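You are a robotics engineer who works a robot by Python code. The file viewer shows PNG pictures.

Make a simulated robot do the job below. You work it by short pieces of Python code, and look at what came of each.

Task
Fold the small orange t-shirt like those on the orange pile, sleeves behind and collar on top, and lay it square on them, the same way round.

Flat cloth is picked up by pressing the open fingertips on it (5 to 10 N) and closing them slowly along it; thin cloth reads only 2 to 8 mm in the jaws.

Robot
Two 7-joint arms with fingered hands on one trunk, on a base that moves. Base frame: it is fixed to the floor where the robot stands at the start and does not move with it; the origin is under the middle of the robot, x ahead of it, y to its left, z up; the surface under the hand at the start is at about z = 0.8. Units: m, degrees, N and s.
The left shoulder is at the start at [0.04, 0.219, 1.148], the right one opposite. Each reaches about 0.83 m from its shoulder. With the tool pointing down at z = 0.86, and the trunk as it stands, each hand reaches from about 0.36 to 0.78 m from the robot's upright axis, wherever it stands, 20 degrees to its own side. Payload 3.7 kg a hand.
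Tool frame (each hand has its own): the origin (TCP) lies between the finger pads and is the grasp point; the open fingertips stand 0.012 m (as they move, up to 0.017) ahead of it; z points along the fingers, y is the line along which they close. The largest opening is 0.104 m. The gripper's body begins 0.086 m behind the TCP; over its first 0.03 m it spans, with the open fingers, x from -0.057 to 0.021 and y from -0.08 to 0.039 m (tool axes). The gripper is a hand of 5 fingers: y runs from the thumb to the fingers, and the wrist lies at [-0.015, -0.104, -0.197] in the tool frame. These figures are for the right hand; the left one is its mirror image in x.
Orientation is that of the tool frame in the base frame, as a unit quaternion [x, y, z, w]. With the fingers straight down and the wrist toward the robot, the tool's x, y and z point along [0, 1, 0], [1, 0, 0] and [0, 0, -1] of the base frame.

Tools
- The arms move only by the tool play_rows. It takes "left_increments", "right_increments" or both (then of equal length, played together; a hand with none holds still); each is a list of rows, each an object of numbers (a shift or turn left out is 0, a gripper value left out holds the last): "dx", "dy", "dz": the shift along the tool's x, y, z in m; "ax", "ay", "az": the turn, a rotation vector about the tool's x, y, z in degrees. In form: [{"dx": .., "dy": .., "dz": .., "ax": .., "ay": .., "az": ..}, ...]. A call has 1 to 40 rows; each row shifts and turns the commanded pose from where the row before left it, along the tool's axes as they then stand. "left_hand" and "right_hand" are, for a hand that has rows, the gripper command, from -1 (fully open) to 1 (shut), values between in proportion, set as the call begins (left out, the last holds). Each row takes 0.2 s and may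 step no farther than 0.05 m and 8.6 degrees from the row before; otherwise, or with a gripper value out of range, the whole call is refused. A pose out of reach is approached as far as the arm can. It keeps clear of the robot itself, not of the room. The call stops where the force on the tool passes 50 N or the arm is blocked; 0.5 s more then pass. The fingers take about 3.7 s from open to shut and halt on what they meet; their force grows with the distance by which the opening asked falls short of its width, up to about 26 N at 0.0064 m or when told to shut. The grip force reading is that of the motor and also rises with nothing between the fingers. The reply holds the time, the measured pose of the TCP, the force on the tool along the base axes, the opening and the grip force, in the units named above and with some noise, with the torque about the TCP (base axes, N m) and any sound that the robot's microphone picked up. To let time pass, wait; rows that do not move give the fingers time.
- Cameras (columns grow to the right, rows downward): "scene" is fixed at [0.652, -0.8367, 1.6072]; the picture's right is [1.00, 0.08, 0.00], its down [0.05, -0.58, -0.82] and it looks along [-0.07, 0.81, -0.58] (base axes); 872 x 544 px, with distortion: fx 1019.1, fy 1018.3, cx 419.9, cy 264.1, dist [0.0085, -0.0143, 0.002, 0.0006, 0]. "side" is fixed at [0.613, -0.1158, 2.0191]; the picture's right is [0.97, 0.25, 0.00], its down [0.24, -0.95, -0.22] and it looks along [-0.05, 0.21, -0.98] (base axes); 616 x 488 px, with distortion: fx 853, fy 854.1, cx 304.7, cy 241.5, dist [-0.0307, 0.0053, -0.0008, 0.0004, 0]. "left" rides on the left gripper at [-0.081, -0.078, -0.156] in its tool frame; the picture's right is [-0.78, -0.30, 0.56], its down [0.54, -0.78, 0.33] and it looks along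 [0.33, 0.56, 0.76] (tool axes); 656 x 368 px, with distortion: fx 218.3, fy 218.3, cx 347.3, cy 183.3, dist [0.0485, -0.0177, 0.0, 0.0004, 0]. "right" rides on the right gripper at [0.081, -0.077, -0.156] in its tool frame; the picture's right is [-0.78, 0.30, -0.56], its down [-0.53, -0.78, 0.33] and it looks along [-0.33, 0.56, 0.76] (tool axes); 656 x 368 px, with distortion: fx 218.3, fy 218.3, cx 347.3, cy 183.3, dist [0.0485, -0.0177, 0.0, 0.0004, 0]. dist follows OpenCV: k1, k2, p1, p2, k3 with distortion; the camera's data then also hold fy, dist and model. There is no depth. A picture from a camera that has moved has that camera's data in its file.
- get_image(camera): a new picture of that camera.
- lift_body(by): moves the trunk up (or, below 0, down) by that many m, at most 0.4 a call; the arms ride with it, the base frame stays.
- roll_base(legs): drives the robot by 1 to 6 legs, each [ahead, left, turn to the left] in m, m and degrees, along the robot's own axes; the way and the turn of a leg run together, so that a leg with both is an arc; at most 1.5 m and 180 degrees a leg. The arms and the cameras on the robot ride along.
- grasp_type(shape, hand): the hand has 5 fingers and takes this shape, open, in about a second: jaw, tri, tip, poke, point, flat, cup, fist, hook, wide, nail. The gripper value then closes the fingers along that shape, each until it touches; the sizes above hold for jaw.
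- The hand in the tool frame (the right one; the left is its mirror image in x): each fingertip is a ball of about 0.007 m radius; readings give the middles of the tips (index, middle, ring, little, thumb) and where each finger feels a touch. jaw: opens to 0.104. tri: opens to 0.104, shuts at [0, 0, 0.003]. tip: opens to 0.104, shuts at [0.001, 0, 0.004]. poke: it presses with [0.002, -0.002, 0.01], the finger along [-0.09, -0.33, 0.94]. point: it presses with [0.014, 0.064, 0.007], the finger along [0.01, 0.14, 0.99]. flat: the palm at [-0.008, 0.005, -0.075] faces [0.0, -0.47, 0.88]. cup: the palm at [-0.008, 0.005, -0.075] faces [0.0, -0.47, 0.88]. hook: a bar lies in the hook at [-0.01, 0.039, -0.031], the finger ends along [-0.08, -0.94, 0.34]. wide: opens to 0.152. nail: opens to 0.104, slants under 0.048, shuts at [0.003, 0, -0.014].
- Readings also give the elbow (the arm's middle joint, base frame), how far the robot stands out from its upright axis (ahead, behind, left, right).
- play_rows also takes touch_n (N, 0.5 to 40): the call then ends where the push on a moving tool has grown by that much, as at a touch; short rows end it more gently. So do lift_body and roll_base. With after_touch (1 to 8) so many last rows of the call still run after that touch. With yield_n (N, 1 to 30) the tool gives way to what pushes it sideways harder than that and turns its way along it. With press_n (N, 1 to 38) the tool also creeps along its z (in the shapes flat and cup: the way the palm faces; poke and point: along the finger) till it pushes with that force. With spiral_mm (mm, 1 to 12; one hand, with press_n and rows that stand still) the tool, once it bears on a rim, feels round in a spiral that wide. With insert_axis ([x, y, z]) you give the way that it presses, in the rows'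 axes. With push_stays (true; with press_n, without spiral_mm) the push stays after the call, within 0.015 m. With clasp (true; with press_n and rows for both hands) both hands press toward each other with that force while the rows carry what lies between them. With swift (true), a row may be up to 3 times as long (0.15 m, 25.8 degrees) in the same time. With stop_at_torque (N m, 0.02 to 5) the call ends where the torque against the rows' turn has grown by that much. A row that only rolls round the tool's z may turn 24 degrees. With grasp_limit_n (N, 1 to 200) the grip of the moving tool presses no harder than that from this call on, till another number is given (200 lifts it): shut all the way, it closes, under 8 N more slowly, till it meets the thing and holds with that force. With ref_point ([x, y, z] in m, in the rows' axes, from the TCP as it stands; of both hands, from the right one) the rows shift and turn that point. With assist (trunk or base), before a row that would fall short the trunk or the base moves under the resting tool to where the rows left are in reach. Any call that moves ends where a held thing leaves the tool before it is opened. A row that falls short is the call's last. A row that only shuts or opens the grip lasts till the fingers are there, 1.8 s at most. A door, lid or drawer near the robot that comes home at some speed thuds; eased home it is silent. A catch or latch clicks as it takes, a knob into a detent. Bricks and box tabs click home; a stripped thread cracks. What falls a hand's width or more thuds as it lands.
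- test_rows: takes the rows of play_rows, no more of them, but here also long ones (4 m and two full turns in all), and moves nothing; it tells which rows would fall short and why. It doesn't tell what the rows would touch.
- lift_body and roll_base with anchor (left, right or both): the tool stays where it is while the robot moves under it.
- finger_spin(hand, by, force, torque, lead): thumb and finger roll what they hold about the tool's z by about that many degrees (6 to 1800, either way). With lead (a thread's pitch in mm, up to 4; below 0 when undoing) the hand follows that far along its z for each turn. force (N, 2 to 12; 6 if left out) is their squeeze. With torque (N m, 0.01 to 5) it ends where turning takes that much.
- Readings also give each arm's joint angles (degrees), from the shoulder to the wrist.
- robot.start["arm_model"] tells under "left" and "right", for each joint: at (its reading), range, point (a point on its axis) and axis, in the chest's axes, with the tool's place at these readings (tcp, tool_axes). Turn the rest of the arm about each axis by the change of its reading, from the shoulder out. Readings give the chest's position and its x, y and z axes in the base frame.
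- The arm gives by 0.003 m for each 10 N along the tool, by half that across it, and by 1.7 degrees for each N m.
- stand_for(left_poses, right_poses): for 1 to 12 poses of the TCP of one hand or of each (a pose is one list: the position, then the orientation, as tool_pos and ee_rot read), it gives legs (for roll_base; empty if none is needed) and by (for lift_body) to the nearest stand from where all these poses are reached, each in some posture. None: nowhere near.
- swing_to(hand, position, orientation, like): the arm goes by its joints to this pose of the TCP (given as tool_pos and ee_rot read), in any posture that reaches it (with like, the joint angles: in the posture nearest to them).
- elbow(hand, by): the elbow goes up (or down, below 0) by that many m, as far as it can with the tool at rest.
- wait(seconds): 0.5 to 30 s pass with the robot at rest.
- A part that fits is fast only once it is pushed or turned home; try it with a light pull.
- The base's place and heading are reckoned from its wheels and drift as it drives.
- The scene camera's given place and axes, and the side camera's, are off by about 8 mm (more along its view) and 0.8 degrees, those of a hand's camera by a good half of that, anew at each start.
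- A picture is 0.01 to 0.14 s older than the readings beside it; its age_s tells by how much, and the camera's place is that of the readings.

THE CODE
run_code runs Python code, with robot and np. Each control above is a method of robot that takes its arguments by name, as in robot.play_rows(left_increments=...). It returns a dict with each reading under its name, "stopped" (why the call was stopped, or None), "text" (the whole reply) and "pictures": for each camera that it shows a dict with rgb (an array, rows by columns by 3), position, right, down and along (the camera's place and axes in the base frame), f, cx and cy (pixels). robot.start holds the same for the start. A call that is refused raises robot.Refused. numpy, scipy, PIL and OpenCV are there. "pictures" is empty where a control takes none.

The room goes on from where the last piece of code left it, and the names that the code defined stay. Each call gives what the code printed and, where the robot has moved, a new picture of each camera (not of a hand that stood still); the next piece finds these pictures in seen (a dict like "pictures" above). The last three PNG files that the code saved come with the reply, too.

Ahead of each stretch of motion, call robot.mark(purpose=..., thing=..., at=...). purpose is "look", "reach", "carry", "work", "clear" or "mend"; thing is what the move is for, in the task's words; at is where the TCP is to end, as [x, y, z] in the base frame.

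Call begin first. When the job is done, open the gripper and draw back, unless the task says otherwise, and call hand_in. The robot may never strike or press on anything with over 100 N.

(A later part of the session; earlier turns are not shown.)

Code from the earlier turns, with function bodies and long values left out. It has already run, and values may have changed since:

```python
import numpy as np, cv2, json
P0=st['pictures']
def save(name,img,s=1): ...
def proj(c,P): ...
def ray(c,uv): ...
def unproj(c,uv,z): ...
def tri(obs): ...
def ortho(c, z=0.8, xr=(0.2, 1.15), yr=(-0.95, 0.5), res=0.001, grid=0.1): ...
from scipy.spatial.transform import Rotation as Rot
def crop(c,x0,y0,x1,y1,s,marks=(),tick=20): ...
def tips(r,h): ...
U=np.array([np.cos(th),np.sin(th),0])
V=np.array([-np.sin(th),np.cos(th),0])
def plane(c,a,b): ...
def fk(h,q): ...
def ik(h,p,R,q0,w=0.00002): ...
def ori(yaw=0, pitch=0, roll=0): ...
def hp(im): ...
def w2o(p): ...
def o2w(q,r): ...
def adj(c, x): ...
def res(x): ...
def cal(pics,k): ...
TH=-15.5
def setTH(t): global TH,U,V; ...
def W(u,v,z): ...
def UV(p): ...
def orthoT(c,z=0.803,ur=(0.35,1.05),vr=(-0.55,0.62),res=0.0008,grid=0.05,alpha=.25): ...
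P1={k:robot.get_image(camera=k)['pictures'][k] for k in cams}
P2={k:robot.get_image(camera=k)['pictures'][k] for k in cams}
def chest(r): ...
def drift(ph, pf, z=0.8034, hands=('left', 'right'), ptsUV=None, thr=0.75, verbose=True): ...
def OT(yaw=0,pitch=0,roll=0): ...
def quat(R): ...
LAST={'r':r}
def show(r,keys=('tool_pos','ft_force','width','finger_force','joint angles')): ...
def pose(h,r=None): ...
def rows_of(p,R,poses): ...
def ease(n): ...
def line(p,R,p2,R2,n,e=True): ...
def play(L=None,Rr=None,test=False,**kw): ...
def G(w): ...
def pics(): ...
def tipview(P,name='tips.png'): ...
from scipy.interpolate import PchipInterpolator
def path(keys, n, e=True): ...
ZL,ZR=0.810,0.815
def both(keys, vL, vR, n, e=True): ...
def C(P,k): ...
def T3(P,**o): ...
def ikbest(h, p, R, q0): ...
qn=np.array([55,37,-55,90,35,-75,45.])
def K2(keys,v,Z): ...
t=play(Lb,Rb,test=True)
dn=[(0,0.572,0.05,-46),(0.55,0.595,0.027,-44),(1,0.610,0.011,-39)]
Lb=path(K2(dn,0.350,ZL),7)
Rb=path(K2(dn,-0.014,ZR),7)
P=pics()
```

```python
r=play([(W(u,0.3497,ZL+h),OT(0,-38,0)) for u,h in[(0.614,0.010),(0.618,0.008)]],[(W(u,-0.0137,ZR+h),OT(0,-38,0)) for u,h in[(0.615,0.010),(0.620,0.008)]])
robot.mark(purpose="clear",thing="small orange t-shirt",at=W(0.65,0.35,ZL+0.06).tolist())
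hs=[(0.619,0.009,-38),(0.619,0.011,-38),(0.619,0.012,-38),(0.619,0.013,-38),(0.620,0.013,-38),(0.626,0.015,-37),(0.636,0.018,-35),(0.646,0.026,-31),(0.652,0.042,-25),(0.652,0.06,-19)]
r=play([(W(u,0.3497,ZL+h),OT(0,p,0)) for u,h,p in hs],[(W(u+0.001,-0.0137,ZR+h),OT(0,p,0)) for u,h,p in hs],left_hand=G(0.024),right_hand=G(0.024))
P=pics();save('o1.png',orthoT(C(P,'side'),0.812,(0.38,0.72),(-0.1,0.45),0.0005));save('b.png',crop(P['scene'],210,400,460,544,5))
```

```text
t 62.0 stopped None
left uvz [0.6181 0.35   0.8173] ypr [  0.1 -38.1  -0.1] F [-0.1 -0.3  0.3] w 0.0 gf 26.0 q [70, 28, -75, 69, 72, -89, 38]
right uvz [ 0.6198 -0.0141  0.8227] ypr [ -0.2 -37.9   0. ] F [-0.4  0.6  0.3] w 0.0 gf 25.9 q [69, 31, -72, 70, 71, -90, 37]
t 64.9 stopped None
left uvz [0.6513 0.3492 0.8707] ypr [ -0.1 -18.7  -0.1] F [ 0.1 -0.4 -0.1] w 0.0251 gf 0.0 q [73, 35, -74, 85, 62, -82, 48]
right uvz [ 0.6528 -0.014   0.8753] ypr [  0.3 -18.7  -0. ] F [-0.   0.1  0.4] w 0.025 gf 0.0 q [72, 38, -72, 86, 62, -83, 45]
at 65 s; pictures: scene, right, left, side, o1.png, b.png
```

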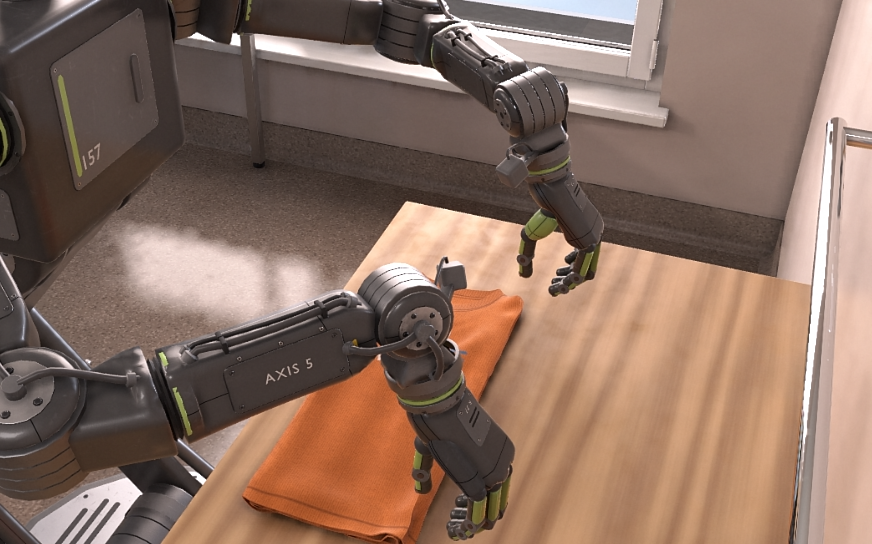

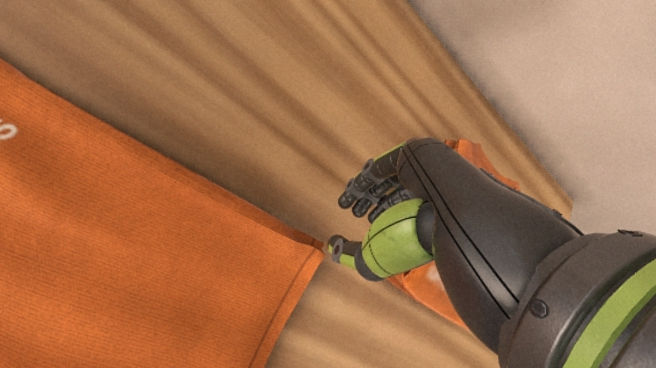

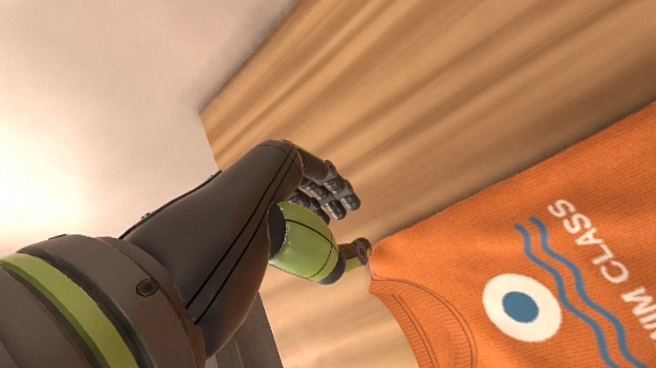

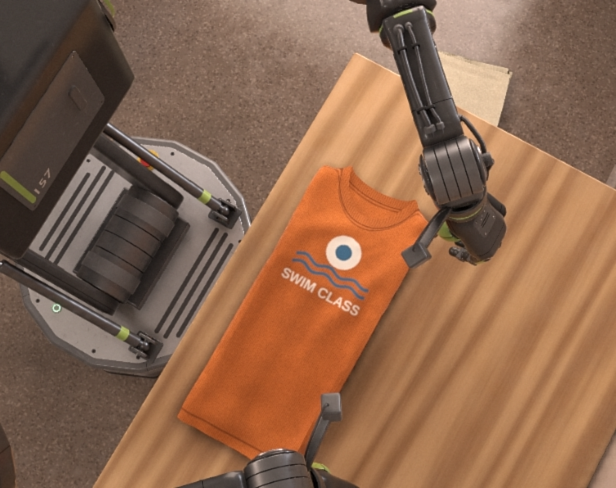

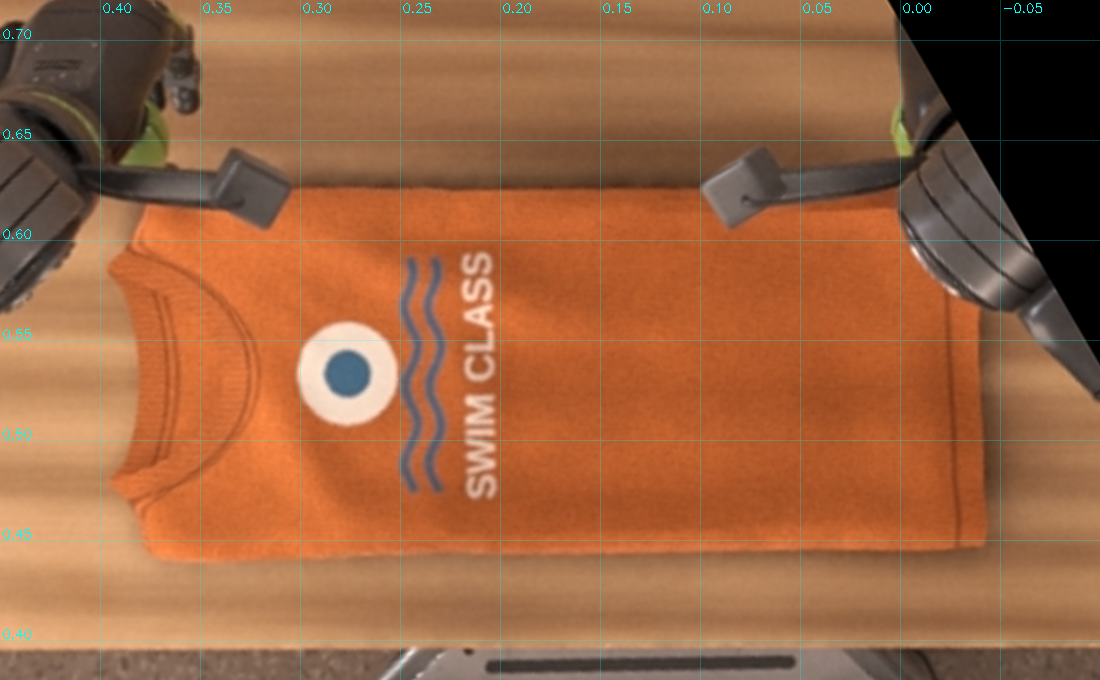

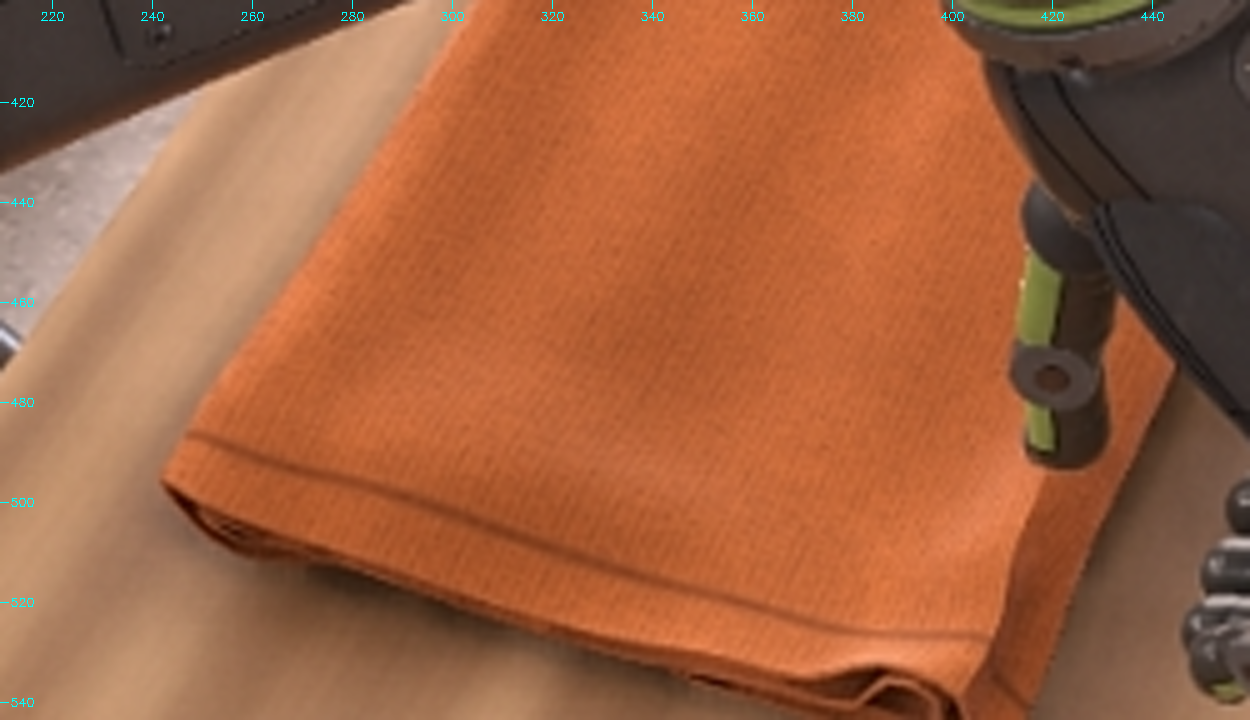

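```python
def toRobot(b,p,yaw,pitch,roll,lift=0):
    ub,vb,hd=b;c,s=np.cos(np.radians(hd)),np.sin(np.radians(hd));d=np.array([p[0]-ub,p[1]-vb])
    return np.array([c*d[0]+s*d[1],-s*d[0]+c*d[1],p[2]-1.147-lift]),ori(yaw-hd,pitch,roll)
for b in[(0.12,-0.15,45),(0.12,-0.2,45),(0.12,-0.2,55),(0.15,-0.2,60),(0.12,-0.25,55),(0.12,-0.25,65),(0.08,-0.15,45)]:
    print(b)
    for z,pt in((0.815,0),(1.09,25)):
        for h,p,y,ro in(('left',(0.467,0.169,z),78,-9),('right',(0.603,0.169,z),102,9)):
            pp,RR=toRobot(b,p,y,pt,ro);q,e=ikbest(h,pp,RR,qn);pts_=fk(h,q)[2]
            print('   ',h,z,pp[:2].round(2),q.round(),round(e,4),'elbow',(pts_[3]+[0,0,1.147]).round(2),'wrist',(pts_[5]+[0,0,1.147]).round(2))
ims=[orthoT(C(p,'right'),0.0,(-0.5,1.1),(-1.4,0.4),0.0025,0.2) for p in(P1,P2)]
save('o1.png',np.hstack(ims))
n1,d1=plane(C(P0,'scene'),(836,125),(803,540));n2,d2=plane(C(P0,'right'),(513,0),(622,177))
for v in(-0.4,-0.2,0.3):
    p=np.linalg.solve(np.array([n1,n2,V]),[d1,d2,v]);print('rail',v,p@U,p[2])
```

```text
(0.12, -0.15, 45)
    left 0.815 [ 0.47 -0.02] [  66.   10.  -90.   97.   30. -100.  120.] 0.0 elbow [0.33 0.25 1.02] wrist [ 0.36 -0.04  1.01]
    right 0.815 [ 0.57 -0.12] [ 52.  24. -43.  67.  74. -71. -32.] 0.0 elbow [ 0.28 -0.34  0.98] wrist [ 0.55 -0.23  1.01]
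    left 1.09 [ 0.47 -0.02] [ 127.   -1. -109.  105.   71. -100.  134.] 0.0 elbow [0.29 0.19 1.33] wrist [ 0.3  -0.08  1.22]
    right 1.09 [ 0.57 -0.12] [ 63.  29. -24.  83.  86. -79. -21.] 0.0 elbow [ 0.3  -0.37  1.03] wrist [ 0.51 -0.29  1.22]
(0.12, -0.2, 45)
    left 0.815 [0.51 0.02] [  55.   13.  -73.   95.   18. -100.  103.] 0.0 elbow [0.3  0.27 0.97] wrist [ 0.39 -0.    1.01]
    right 0.815 [ 0.6  -0.08] [ 57.  15. -42.  53.  71. -71. -36.] 0.0 elbow [ 0.31 -0.29  0.99] wrist [ 0.58 -0.19  1.01]
    left 1.09 [0.51 0.02] [ 122.    7. -108.  105.   63. -100.  128.] 0.0 elbow [0.31 0.24 1.31] wrist [ 0.33 -0.04  1.22]
    right 1.09 [ 0.6  -0.08] [ 67.  22. -27.  73.  83. -77. -24.] 0.0 elbow [ 0.32 -0.33  1.05] wrist [ 0.54 -0.25  1.22]
(0.12, -0.2, 55)
    left 0.815 [ 0.5  -0.07] [ 48.  -1. -66.  85.   7. -97.  89.] 0.0 elbow [0.28 0.19 0.94] wrist [ 0.39 -0.07  1.01]
    right 0.815 [ 0.58 -0.18] [ 50.  31. -40.  68.  74. -69. -28.] 0.0 elbow [ 0.26 -0.37  0.98] wrist [ 0.54 -0.29  1.01]
    left 1.09 [ 0.5  -0.07] [ 115.   -2. -100.   97.   56. -100.  120.] 0.0 elbow [0.33 0.19 1.28] wrist [ 0.32 -0.1   1.22]
    right 1.09 [ 0.58 -0.18] [ 60.  37. -22.  85.  85. -77. -18.] 0.0 elbow [ 0.27 -0.4   1.04] wrist [ 0.49 -0.34  1.22]
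(0.15, -0.2, 60)
    left 0.815 [ 0.48 -0.09] [ 48.  -1. -69.  89.   8. -97.  88.] 0.0 elbow [0.28 0.19 0.94] wrist [ 0.36 -0.08  1.01]
    right 0.815 [ 0.55 -0.21] [ 45.  40. -41.  81.  74. -65. -19.] 0.0 elbow [ 0.22 -0.41  0.98] wrist [ 0.5  -0.31  1.01]
    left 1.09 [ 0.48 -0.09] [ 115.   -3.  -98.  101.   55. -100.  120.] 0.0 elbow [0.32 0.19 1.28] wrist [ 0.3  -0.1   1.22]
    right 1.09 [ 0.55 -0.21] [ 54.  44. -19.  96.  85. -74. -10.] 0.0 elbow [ 0.24 -0.44  1.03] wrist [ 0.45 -0.36  1.22]
(0.12, -0.25, 55)
    left 0.815 [ 0.54 -0.04] [ 51.   2. -63.  81.  10. -92.  85.] 0.0 elbow [0.29 0.21 0.95] wrist [ 0.43 -0.04  1.01]
    right 0.815 [ 0.62 -0.16] [ 56.  21. -40.  53.  71. -69. -33.] 0.0 elbow [ 0.3  -0.32  0.99] wrist [ 0.58 -0.26  1.01]
    left 1.09 [ 0.54 -0.04] [ 107.    4.  -95.   95.   46. -100.  111.] 0.0 elbow [0.34 0.22 1.24] wrist [ 0.36 -0.07  1.22]
    right 1.09 [ 0.62 -0.16] [ 66.  30. -25.  74.  82. -75. -21.] 0.0 elbow [ 0.3  -0.37  1.05] wrist [ 0.53 -0.32  1.22]
(0.12, -0.25, 65)
    left 0.815 [ 0.53 -0.14] [ 53. -10. -67.  70.  10. -85.  82.] 0.0 elbow [0.29 0.15 0.97] wrist [ 0.41 -0.12  1.01]
    right 0.815 [ 0.58 -0.26] [ 47.  38. -37.  68.  75. -67. -26.] 0.0 elbow [ 0.24 -0.4   0.99] wrist [ 0.53 -0.36  1.01]
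    left 1.09 [ 0.53 -0.14] [  98.   -7.  -84.   86.   34. -100.   99.] 0.0 elbow [0.35 0.16 1.19] wrist [ 0.34 -0.13  1.22]
    right 1.09 [ 0.58 -0.26] [ 57.  44. -18.  85.  84. -74. -16.] 0.0 elbow [ 0.24 -0.44  1.04] wrist [ 0.47 -0.4   1.22]
(0.08, -0.15, 45)
    left 0.815 [ 0.5  -0.05] [  60.    3.  -80.   86.   21. -100.  110.] 0.0 elbow [0.31 0.22 0.99] wrist [ 0.39 -0.07  1.01]
    right 0.815 [ 0.6  -0.14] [ 55.  22. -39.  55.  74. -74. -41.] 0.0 elbow [ 0.29 -0.32  0.99] wrist [ 0.58 -0.26  1.01]
    left 1.09 [ 0.5  -0.05] [ 122.   -5. -107.   95.   67. -100.  129.] 0.0 elbow [0.31 0.17 1.31] wrist [ 0.33 -0.11  1.22]
    right 1.09 [ 0.6  -0.14] [ 66.  27. -22.  73.  86. -82. -29.] 0.0 elbow [ 0.3  -0.36  1.05] wrist [ 0.54 -0.32  1.22]
rail -0.4 0.9231573331806601 1.1744792287033075
rail -0.2 0.9227931385152309 1.1732945207807748
rail 0.3 0.9218826518516577 1.1703327509744432
at 65 s; pictures: o1.png
```

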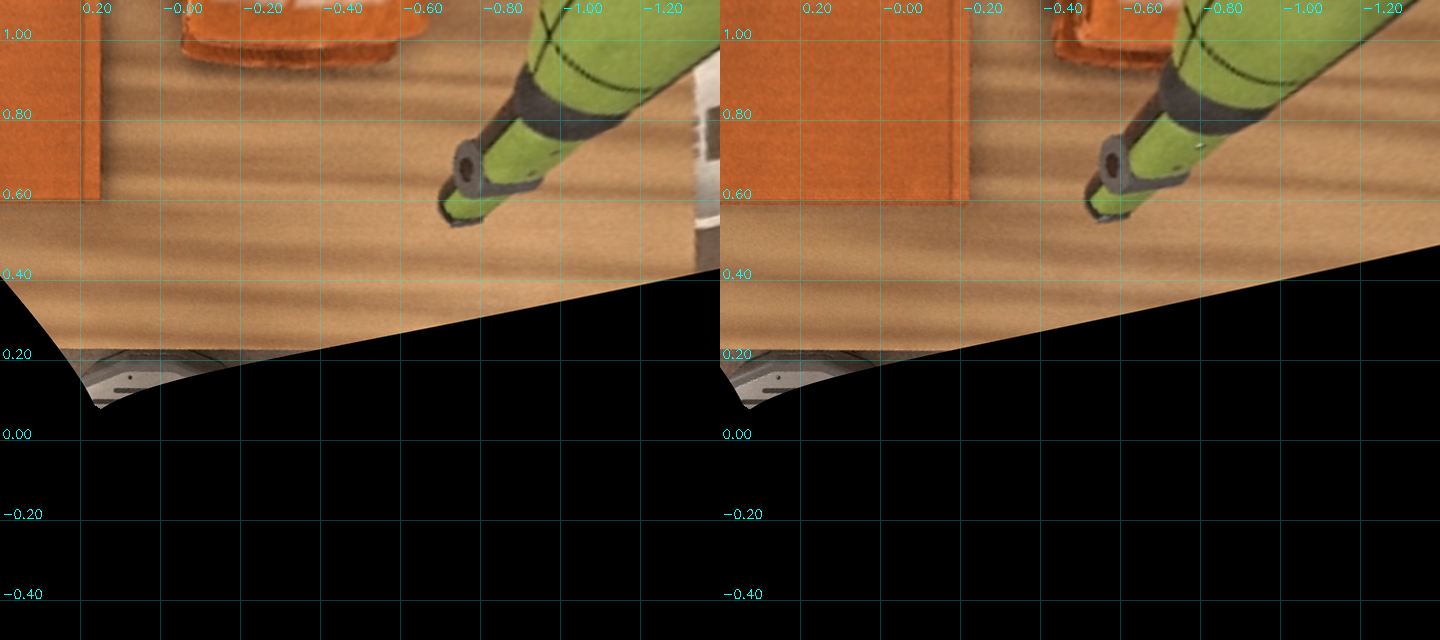

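```python
def baseUV(r=None):
    r=r or LAST['r'];x,y,h=r['robot x, y, heading'];p=UV([x,y,0]);return np.array([p[0],p[1],h-TH])
def xfer(bfrom,bto,u,v,z,yaw,pitch,roll):
    # pose given for stand bfrom -> the same pose relative to the robot standing at bto
    d=np.radians(bto[2]-bfrom[2]);c,s=np.cos(d),np.sin(d);e=np.array([u-bfrom[0],v-bfrom[1]])
    return (bto[0]+c*e[0]-s*e[1],bto[1]+s*e[0]+c*e[1],z,yaw+bto[2]-bfrom[2],pitch,roll)
def PO(u,v,z,y=0,p=0,ro=0): return W(u,v,z),OT(y,p,ro)
B3=(0.12,-0.22,58);bn=baseUV();print(bn)
for yi,ro in((12,9),(9,7),(15,10)):
    seqL=[];seqR=[]
    hl=PO(*xfer(B3,bn,0.466,0.169,0.89,90-yi,0,-ro));hr=PO(*xfer(B3,bn,0.604,0.169,0.895,90+yi,0,ro))
    seqL=line(*pose('left'),*hl,12);seqR=line(*pose('right'),*hr,12)
    for z,pt in((0.85,0),(0.815,0),(0.86,0),(0.90,3),(0.94,6),(0.98,10),(1.02,14),(1.06,18),(1.09,22)):
        seqL.append(PO(*xfer(B3,bn,0.466,0.169,z,90-yi,pt,-ro)));seqR.append(PO(*xfer(B3,bn,0.604,0.169,z+.005,90+yi,pt,ro)))
    print(yi,ro);t=play(seqL,seqR,test=True)
```

```text
[0.10500303 0.18042273 0.3       ]
12 9
every row is in reach
left fingertips at the last pose, as now bent (base frame): [[0.644, -0.078, 1.094], [0.643, -0.062, 1.091], [0.641, -0.044, 1.093], [0.637, -0.028, 1.102], [0.606, -0.075, 1.079]]
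right fingertips at the last pose, as now bent (base frame): [[0.676, -0.19, 1.099], [0.685, -0.204, 1.097], [0.693, -0.22, 1.098], [0.699, -0.236, 1.107], [0.647, -0.213, 1.084]]
9 7
every row is in reach
left fingertips at the last pose, as now bent (base frame): [[0.644, -0.077, 1.094], [0.642, -0.06, 1.092], [0.639, -0.043, 1.094], [0.634, -0.028, 1.103], [0.606, -0.076, 1.079]]
right fingertips at the last pose, as now bent (base frame): [[0.676, -0.191, 1.099], [0.685, -0.206, 1.097], [0.692, -0.222, 1.099], [0.697, -0.238, 1.109], [0.646, -0.212, 1.085]]
15 10
every row is in reach
left fingertips at the last pose, as now bent (base frame): [[0.643, -0.079, 1.094], [0.644, -0.063, 1.091], [0.643, -0.045, 1.092], [0.639, -0.028, 1.101], [0.606, -0.074, 1.079]]
right fingertips at the last pose, as now bent (base frame): [[0.675, -0.19, 1.099], [0.685, -0.203, 1.097], [0.694, -0.218, 1.098], [0.701, -0.234, 1.106], [0.647, -0.214, 1.084]]
at 65 s; pictures: scene, side
```

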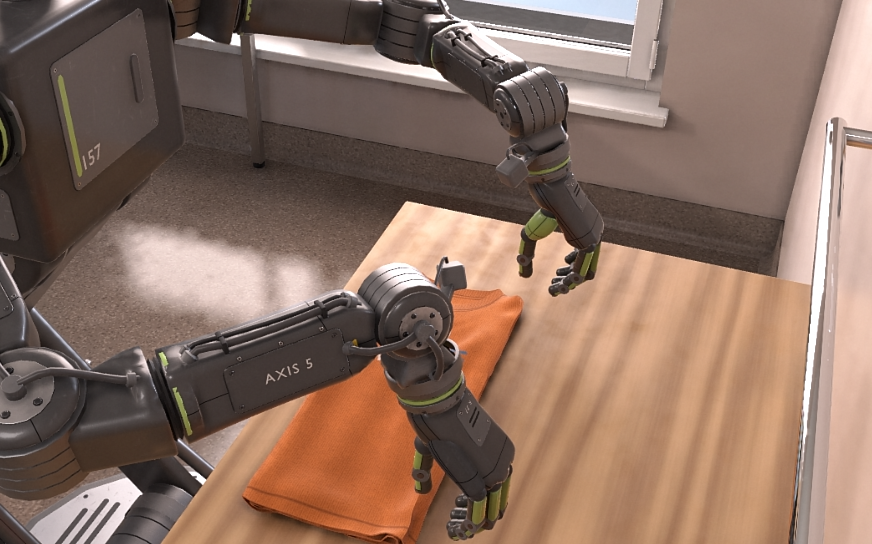

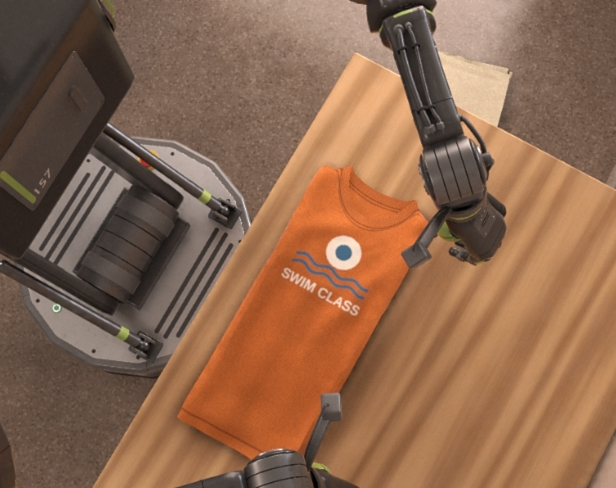

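```python
for h,o in(('right',dict(scene=(452,276),side=(331.5,407))),('left',dict(scene=(513,169),side=(416,253)))):
    p=T3(P,**o);a,R=pose(h);print(h,(R.T@(p-a)).round(4))
YI,RO=14,8
def pair(u,v,z,yaw,pitch,half=0.069,yi=None,ro=None):
    yi=YI if yi is None else yi;ro=RO if ro is None else ro
    A=Rot.from_euler('z',TH+yaw,degrees=True).as_matrix()@Rot.from_euler('y',-pitch,degrees=True).as_matrix()
    c=W(u,v,z);side=A[:,1]
    return (c+half*side,A@ori(-yi,0,-ro)),(c-half*side+[0,0,ZR-ZL],A@ori(yi,0,ro))
(pl,Rl),(pr,Rr_)=pair(0.535,0.169,0.81,90,0)
print(UV(pl),UV(pr))
print('camera gap',np.linalg.norm(pl+Rl@[-0.087,-0.084,-0.165]-pr-Rr_@[0.087,-0.084,-0.165]))
ft=np.array([[0.006,0.033,0.004],[-0.011,0.034,0.0043],[-0.0275,0.034,0.0],[-0.042,0.036,-0.012],[0,-0.034,0.003]])
print(UV(pr+ft@Rr_.T).round(4))
```

```text
[0.6261 0.0708 1.0605] [[0.4, -0.0], [-0.3, -0.1]]
right [ 0.0848 -0.0843 -0.167 ]
[0.6247 0.269  1.0638] [[-0.4, -0.0], [0.4, 0.0]]
left [-0.0806 -0.087  -0.1743]
[0.466 0.169 0.81 ] [0.604 0.169 0.815]
camera gap 0.056240072075719294
[[0.5897 0.1994 0.8119]
 [0.6058 0.2045 0.8092]
 [0.6222 0.2086 0.8112]
 [0.6373 0.2144 0.821 ]
 [0.6118 0.1359 0.812 ]]
at 65 s; pictures: none, as the robot has not moved
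```

```python
c=xfer(B3,bn,0.535,0.169,0.885,90,-1.5,0)
hl,hr=pair(*c[:5])
robot.mark(purpose="reach",thing="small orange t-shirt",at=pair(0.535,0.169,0.885,90,0)[0][0].tolist())
r=play(line(*pose('left'),*hl,13),line(*pose('right'),*hr,13),left_hand=G(0.052),right_hand=G(0.052))
def legto(b0,b1):
    D=np.array([b1[0]-b0[0],b1[1]-b0[1]]);th=np.radians(b1[2]-b0[2]);a=-np.radians(b0[2])-th/2
    k=(th/2)/np.sin(th/2) if abs(th)>1e-6 else 1
    return [float(k*(np.cos(a)*D[0]-np.sin(a)*D[1])),float(k*(np.sin(a)*D[0]+np.cos(a)*D[1])),float(np.degrees(th))]
leg=legto(baseUV(),B3);print(leg)
if r['stopped'] is None:
    r=robot.roll_base(legs=[leg]);show(r);print(baseUV())
P=pics()
```

```text
t 68.6 stopped None
left uvz [0.6204 0.0965 0.8846] ypr [18.5 -1.5 -8.2] F [-0.1  0.1  0.1] w 0.0502 gf 0.0 q [72, 2, -81, 86, 35, -94, 99]
right uvz [ 0.6929 -0.0207  0.8901] ypr [46.4 -1.4  8.5] F [-0.1  0.2  0.1] w 0.0502 gf 0.1 q [68, 40, -62, 72, 90, -66, -21]
[-0.18986958731210082, -0.3725578483491591, 57.699999999999996]
t 71.5 stopped None
left uvz [0.4456 0.1812 0.8839] ypr [78.2 -1.6 -8.2] F [-0.1 -0.2  0. ] w 0.0502 gf 0.1 q [72, 3, -81, 86, 35, -94, 99]
right uvz [0.5832 0.1848 0.8893] ypr [106.   -1.5   8.6] F [ 0.1 -0.2  0.1] w 0.0502 gf 0.0 q [68, 40, -62, 71, 90, -66, -20]
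[ 0.11468254 -0.22306521 59.8       ]
at 71 s; pictures: scene, right, left, side
```

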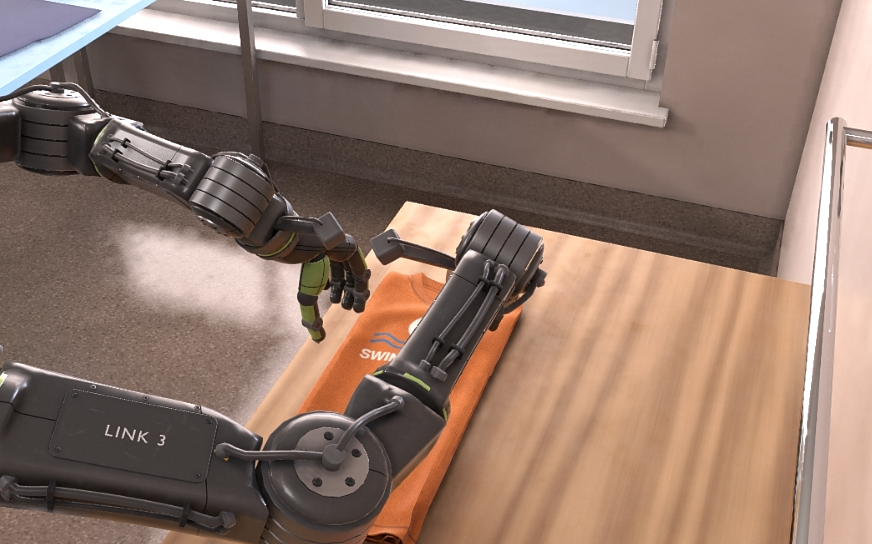

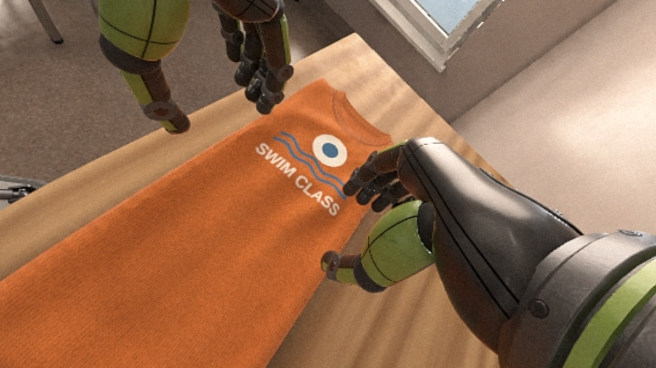

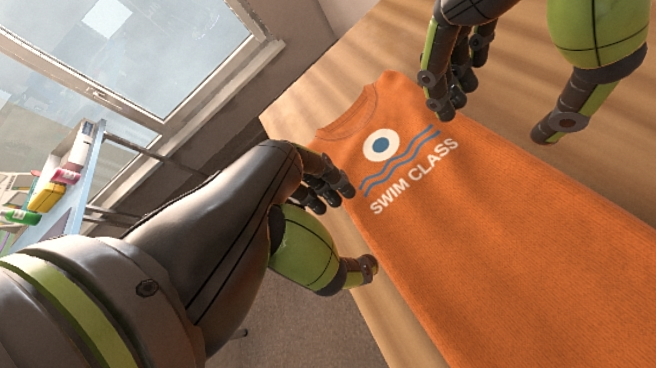

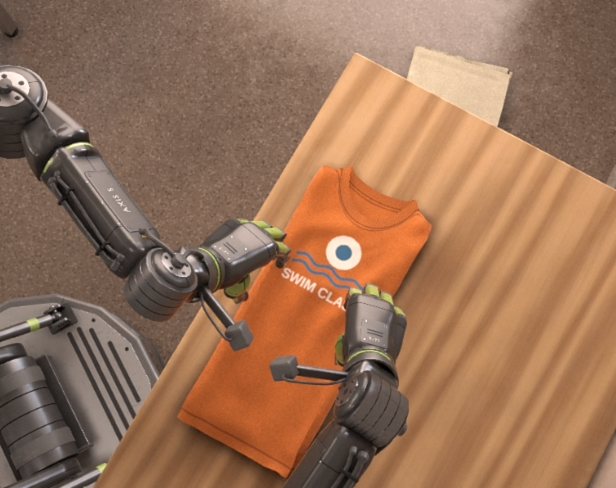

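```python
ims=[orthoT(C(P,k),z,(0.38,0.70),(-0.08,0.45),0.0007) for k,z in(('left',0.805),('right',0.81),('side',0.809))]
save('o1.png',np.vstack(ims))
```

```text
at 71 s; pictures: o1.png
```

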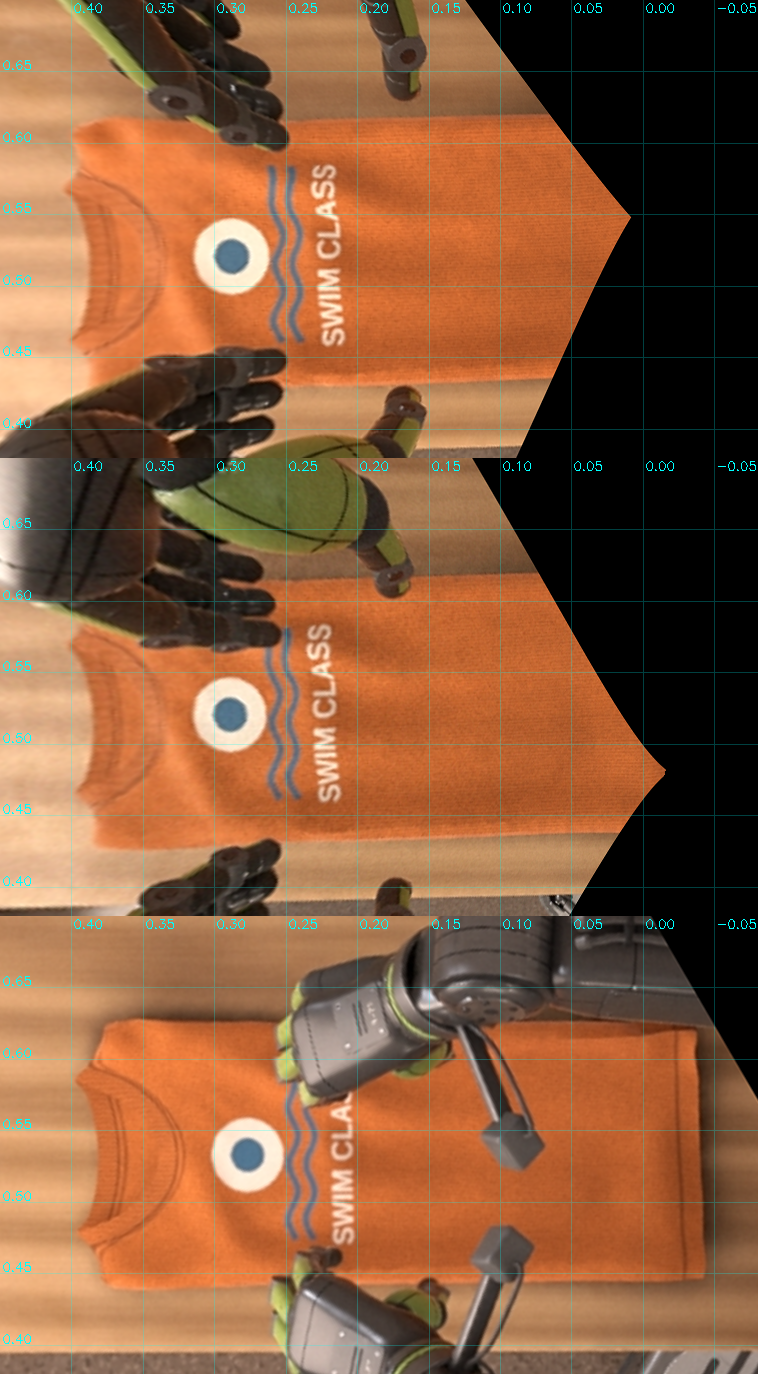

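```python
hl,hr=pair(0.526,0.178,ZL+0.013,91.3,-1.5)
robot.mark(purpose="reach",thing="small orange t-shirt",at=(hl[0]-[0,0,0.01]).tolist())
r=play(line(*pose('left'),*hl,6),line(*pose('right'),*hr,6))
rows=[{}]*6
r=robot.play_rows(left_increments=rows,right_increments=rows,press_n=8);show(r)
print([l for l in r['text'].split('\n') if 'finger' in l or 'touch' in l or 'moment' in l])
P=pics();tipview(P)
```

```text
t 73.1 stopped None
left uvz [0.4571 0.1762 0.8229] ypr [77.  -1.4 -8.5] F [0.2 0.4 0.5] w 0.0502 gf 0.1 q [66, 0, -84, 80, 30, -87, 99]
right uvz [0.5947 0.1789 0.8289] ypr [105.4  -1.3   8.1] F [-0.1  0.1  0.4] w 0.0502 gf 0.0 q [62, 40, -61, 67, 89, -60, -26]
t 74.7 stopped None
left uvz [0.4588 0.1762 0.8146] ypr [77.1 -1.  -8.5] F [-1.7  0.5  6.9] w 0.0518 gf 0.0 q [66, 0, -85, 79, 28, -86, 99]
right uvz [0.5932 0.1792 0.8186] ypr [105.3  -0.8   7.9] F [ 0.9 -0.1  6.7] w 0.0517 gf 0.1 q [60, 39, -61, 66, 89, -59, -28]
['left_moment: [0.19, -0.03, 0.05]', 'left_finger_force: 0.0', 'left_fingertips: [[-0.0066, 0.032, 0.0038], [0.0109, 0.0336, 0.0036], [0.0267, 0.034, 0.0008], [0.043, 0.036, -0.0126], [0.0, -0.0336, 0.0034]]', 'right_moment: [0.12, -0.08, -0.01]', 'right_finger_force: 0.1', 'right_fingertips: [[0.005, 0.0325, 0.0042], [-0.0111, 0.0319, 0.0026], [-0.0275, 0.0339, 0.0001], [-0.0415, 0.0352, -0.0124], [0.0007, -0.034, 0.0029]]']
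at 75 s; pictures: scene, right, left, side, tips.png
```

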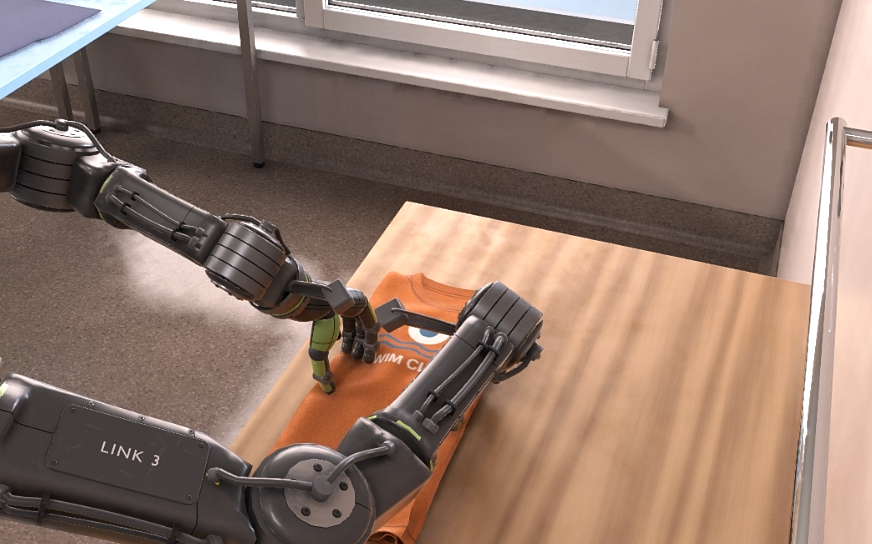

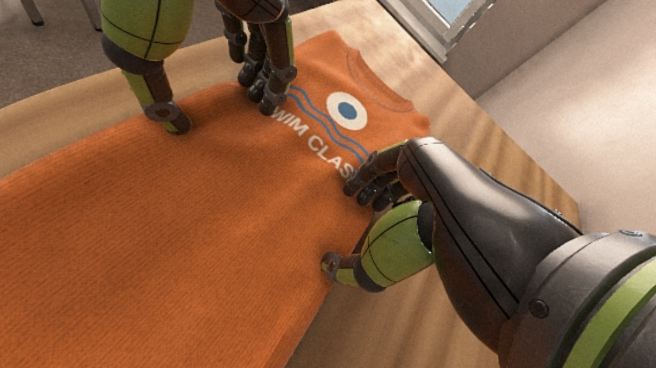

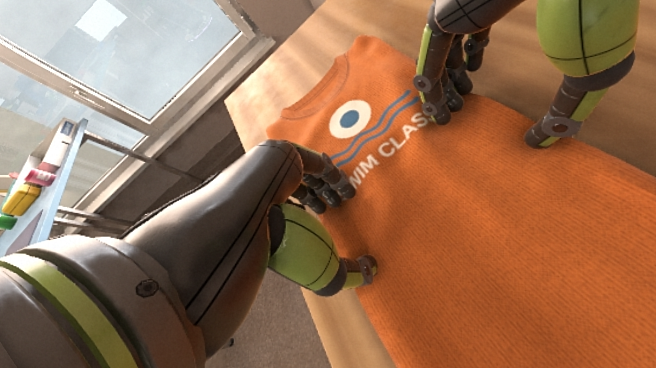

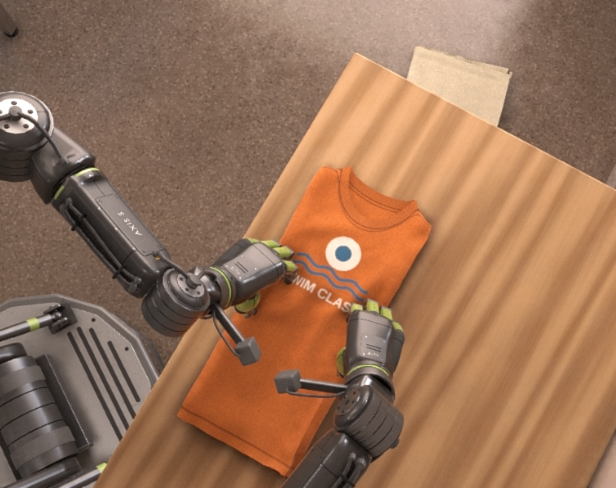

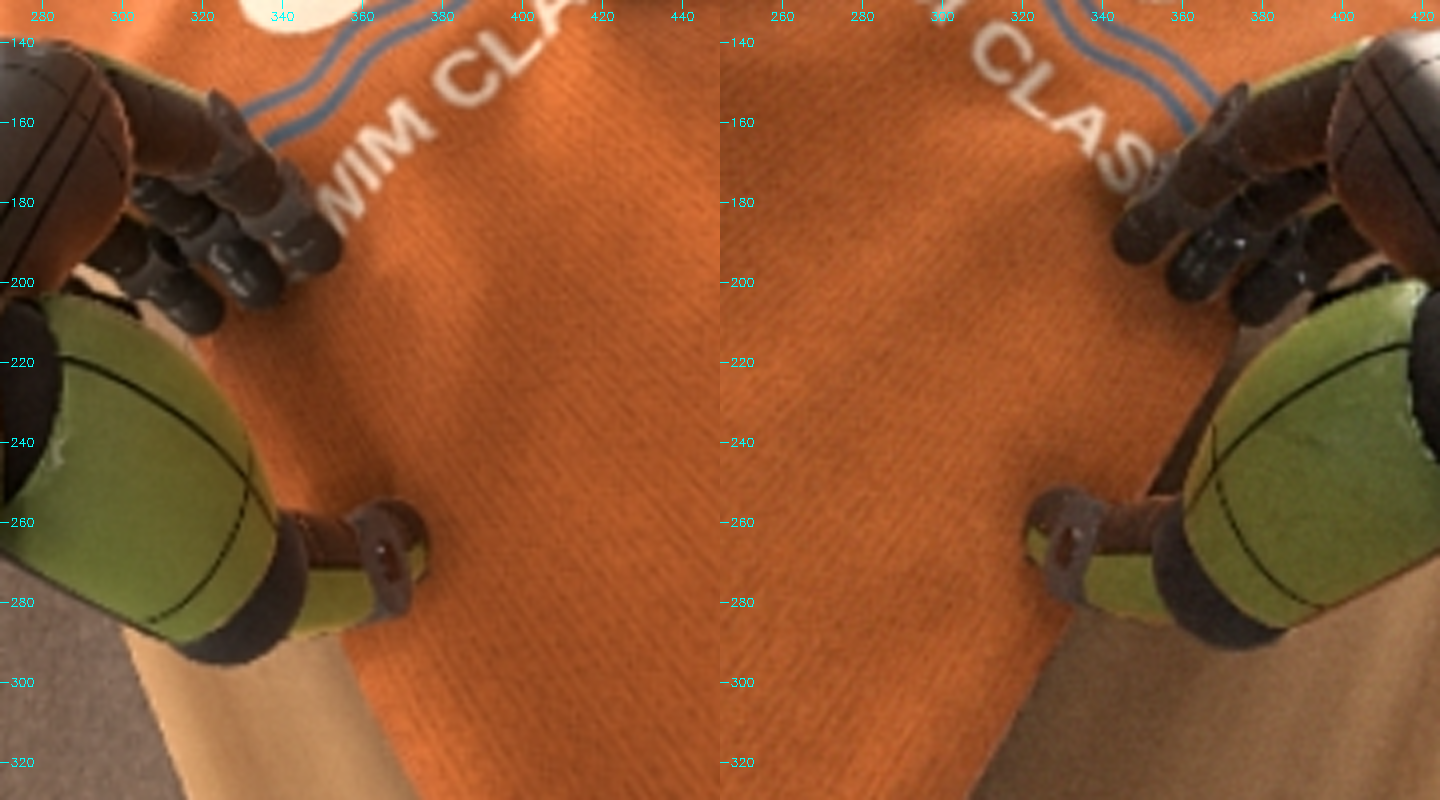

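```python
robot.mark(purpose="work",thing="small orange t-shirt",at=r['left_tool_pos'])
r=robot.play_rows(left_increments=[{'ax':-1.2}]*2+[{}]*3,right_increments=[{'ax':-0.9}]*2+[{}]*3,press_n=8.5);show(r)
print(r['left_moment'],r['right_moment'])
lev=[(r[h+'_moment'][0]*V[1]-r[h+'_moment'][1]*V[0])/r[h+'_ft_force'][2] for h in('left','right')];print(lev)
if max(np.abs(lev))<0.02:
    rows=[{}]*10
    r=robot.play_rows(left_increments=rows,right_increments=rows,press_n=8.5,left_hand=1,right_hand=1);show(r)
P=pics();tipview(P)
```

```text
t 76.3 stopped None
left uvz [0.459  0.1759 0.8143] ypr [77.5  1.4 -8.5] F [-1.9 -0.4  7.7] w 0.0518 gf 0.0 q [65, 0, -86, 79, 26, -87, 101]
right uvz [0.5929 0.179  0.8182] ypr [105.2   0.7   7.9] F [ 0.4 -1.2  8.5] w 0.0514 gf 0.1 q [59, 40, -60, 67, 89, -58, -28]
[0.03, 0.04, 0.0] [0.13, -0.08, -0.01]
[np.float64(0.0023661530588478456), np.float64(0.017253062235691945)]
t 80.6 stopped None
left uvz [0.4605 0.1751 0.8145] ypr [77.4  1.1 -8.6] F [2.5 0.4 8.6] w 0.0 gf 26.0 q [65, -1, -86, 79, 26, -87, 101]
right uvz [0.5932 0.1782 0.8167] ypr [105.1   0.4   8.1] F [-0.2 -1.8  8.3] w 0.0041 gf 26.0 q [59, 40, -60, 67, 90, -58, -28]
at 81 s; pictures: scene, right, left, side, tips.png
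```

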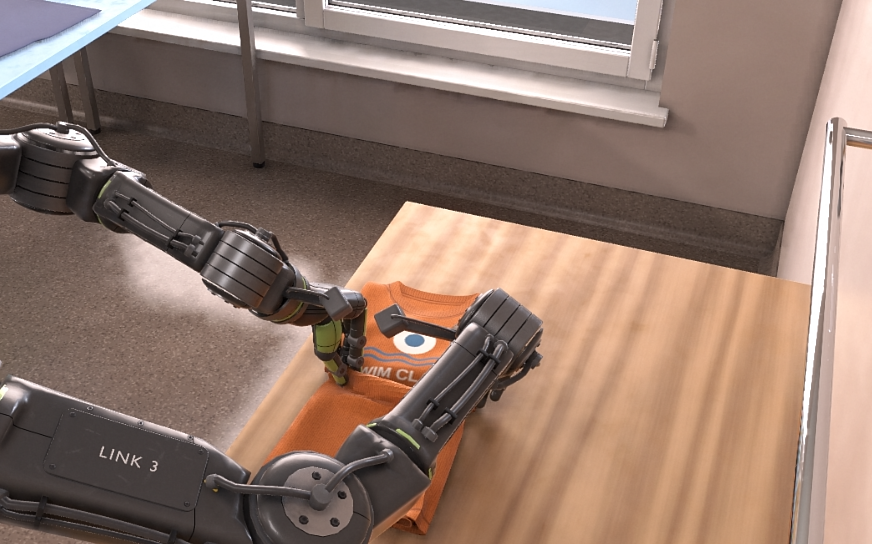

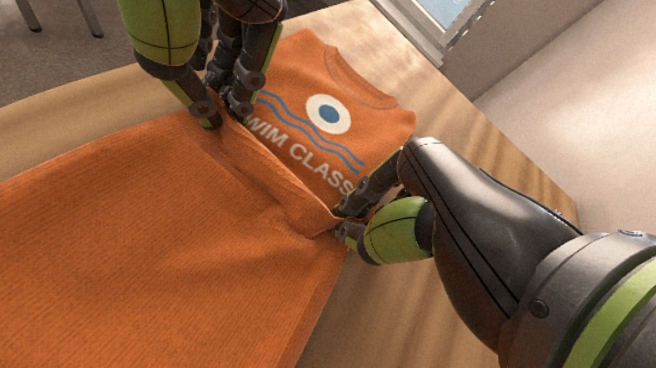

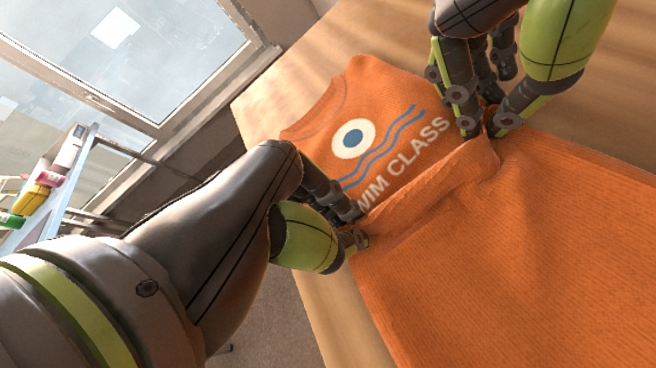

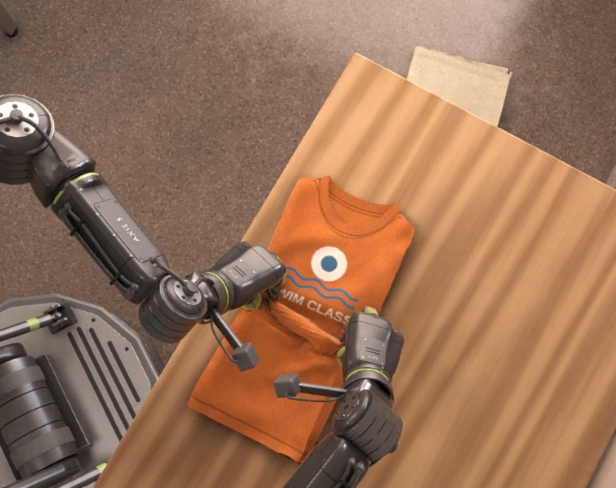

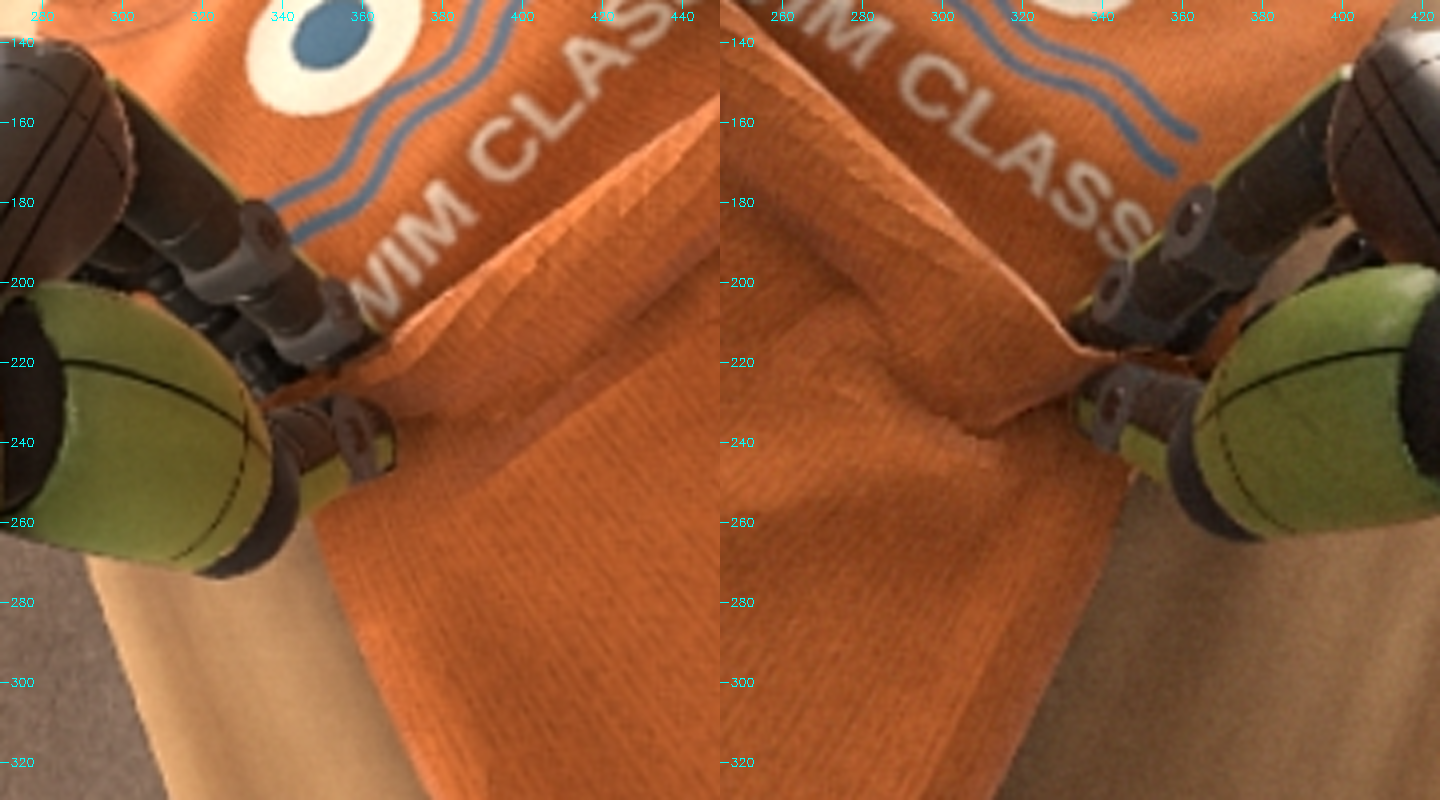

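```python
def pairpath(keys,n,e=True):
    # keys: (s,u,v,z,yaw,pitch,half)
    K=np.array(keys,float);f=PchipInterpolator(K[:,0],K[:,1:]);S=ease(n) if e else np.arange(1,n+1)/n
    pp=[pair(*k) for k in f(S*K[-1,0])];return [a for a,b in pp],[b for a,b in pp]
L,Rr=pairpath([(0,0.5268,0.1767,0.8135,91.3,0.8,0.0665),(0.3,0.5268,0.1767,0.85,91.3,1,0.069),(1,0.5268,0.1767,0.96,91.3,4,0.070)],12)
robot.mark(purpose="work",thing="small orange t-shirt",at=pair(0.5268,0.1767,1.09,91.3,15)[0][0].tolist())
r=play(L,Rr);P=pics();tipview(P)
```

```text
t 83.5 stopped None
left uvz [0.4559 0.1759 0.9546] ypr [77.6  3.4 -6.7] F [ 2.1  0.2 -0.3] w 0.0 gf 25.8 q [77, -1, -76, 87, 34, -103, 95]
right uvz [0.5958 0.1785 0.9609] ypr [105.2   3.7   7.1] F [-1.9  0.3 -0.3] w 0.003 gf 25.5 q [70, 44, -55, 77, 90, -69, -18]
at 84 s; pictures: scene, right, left, side, tips.png
```

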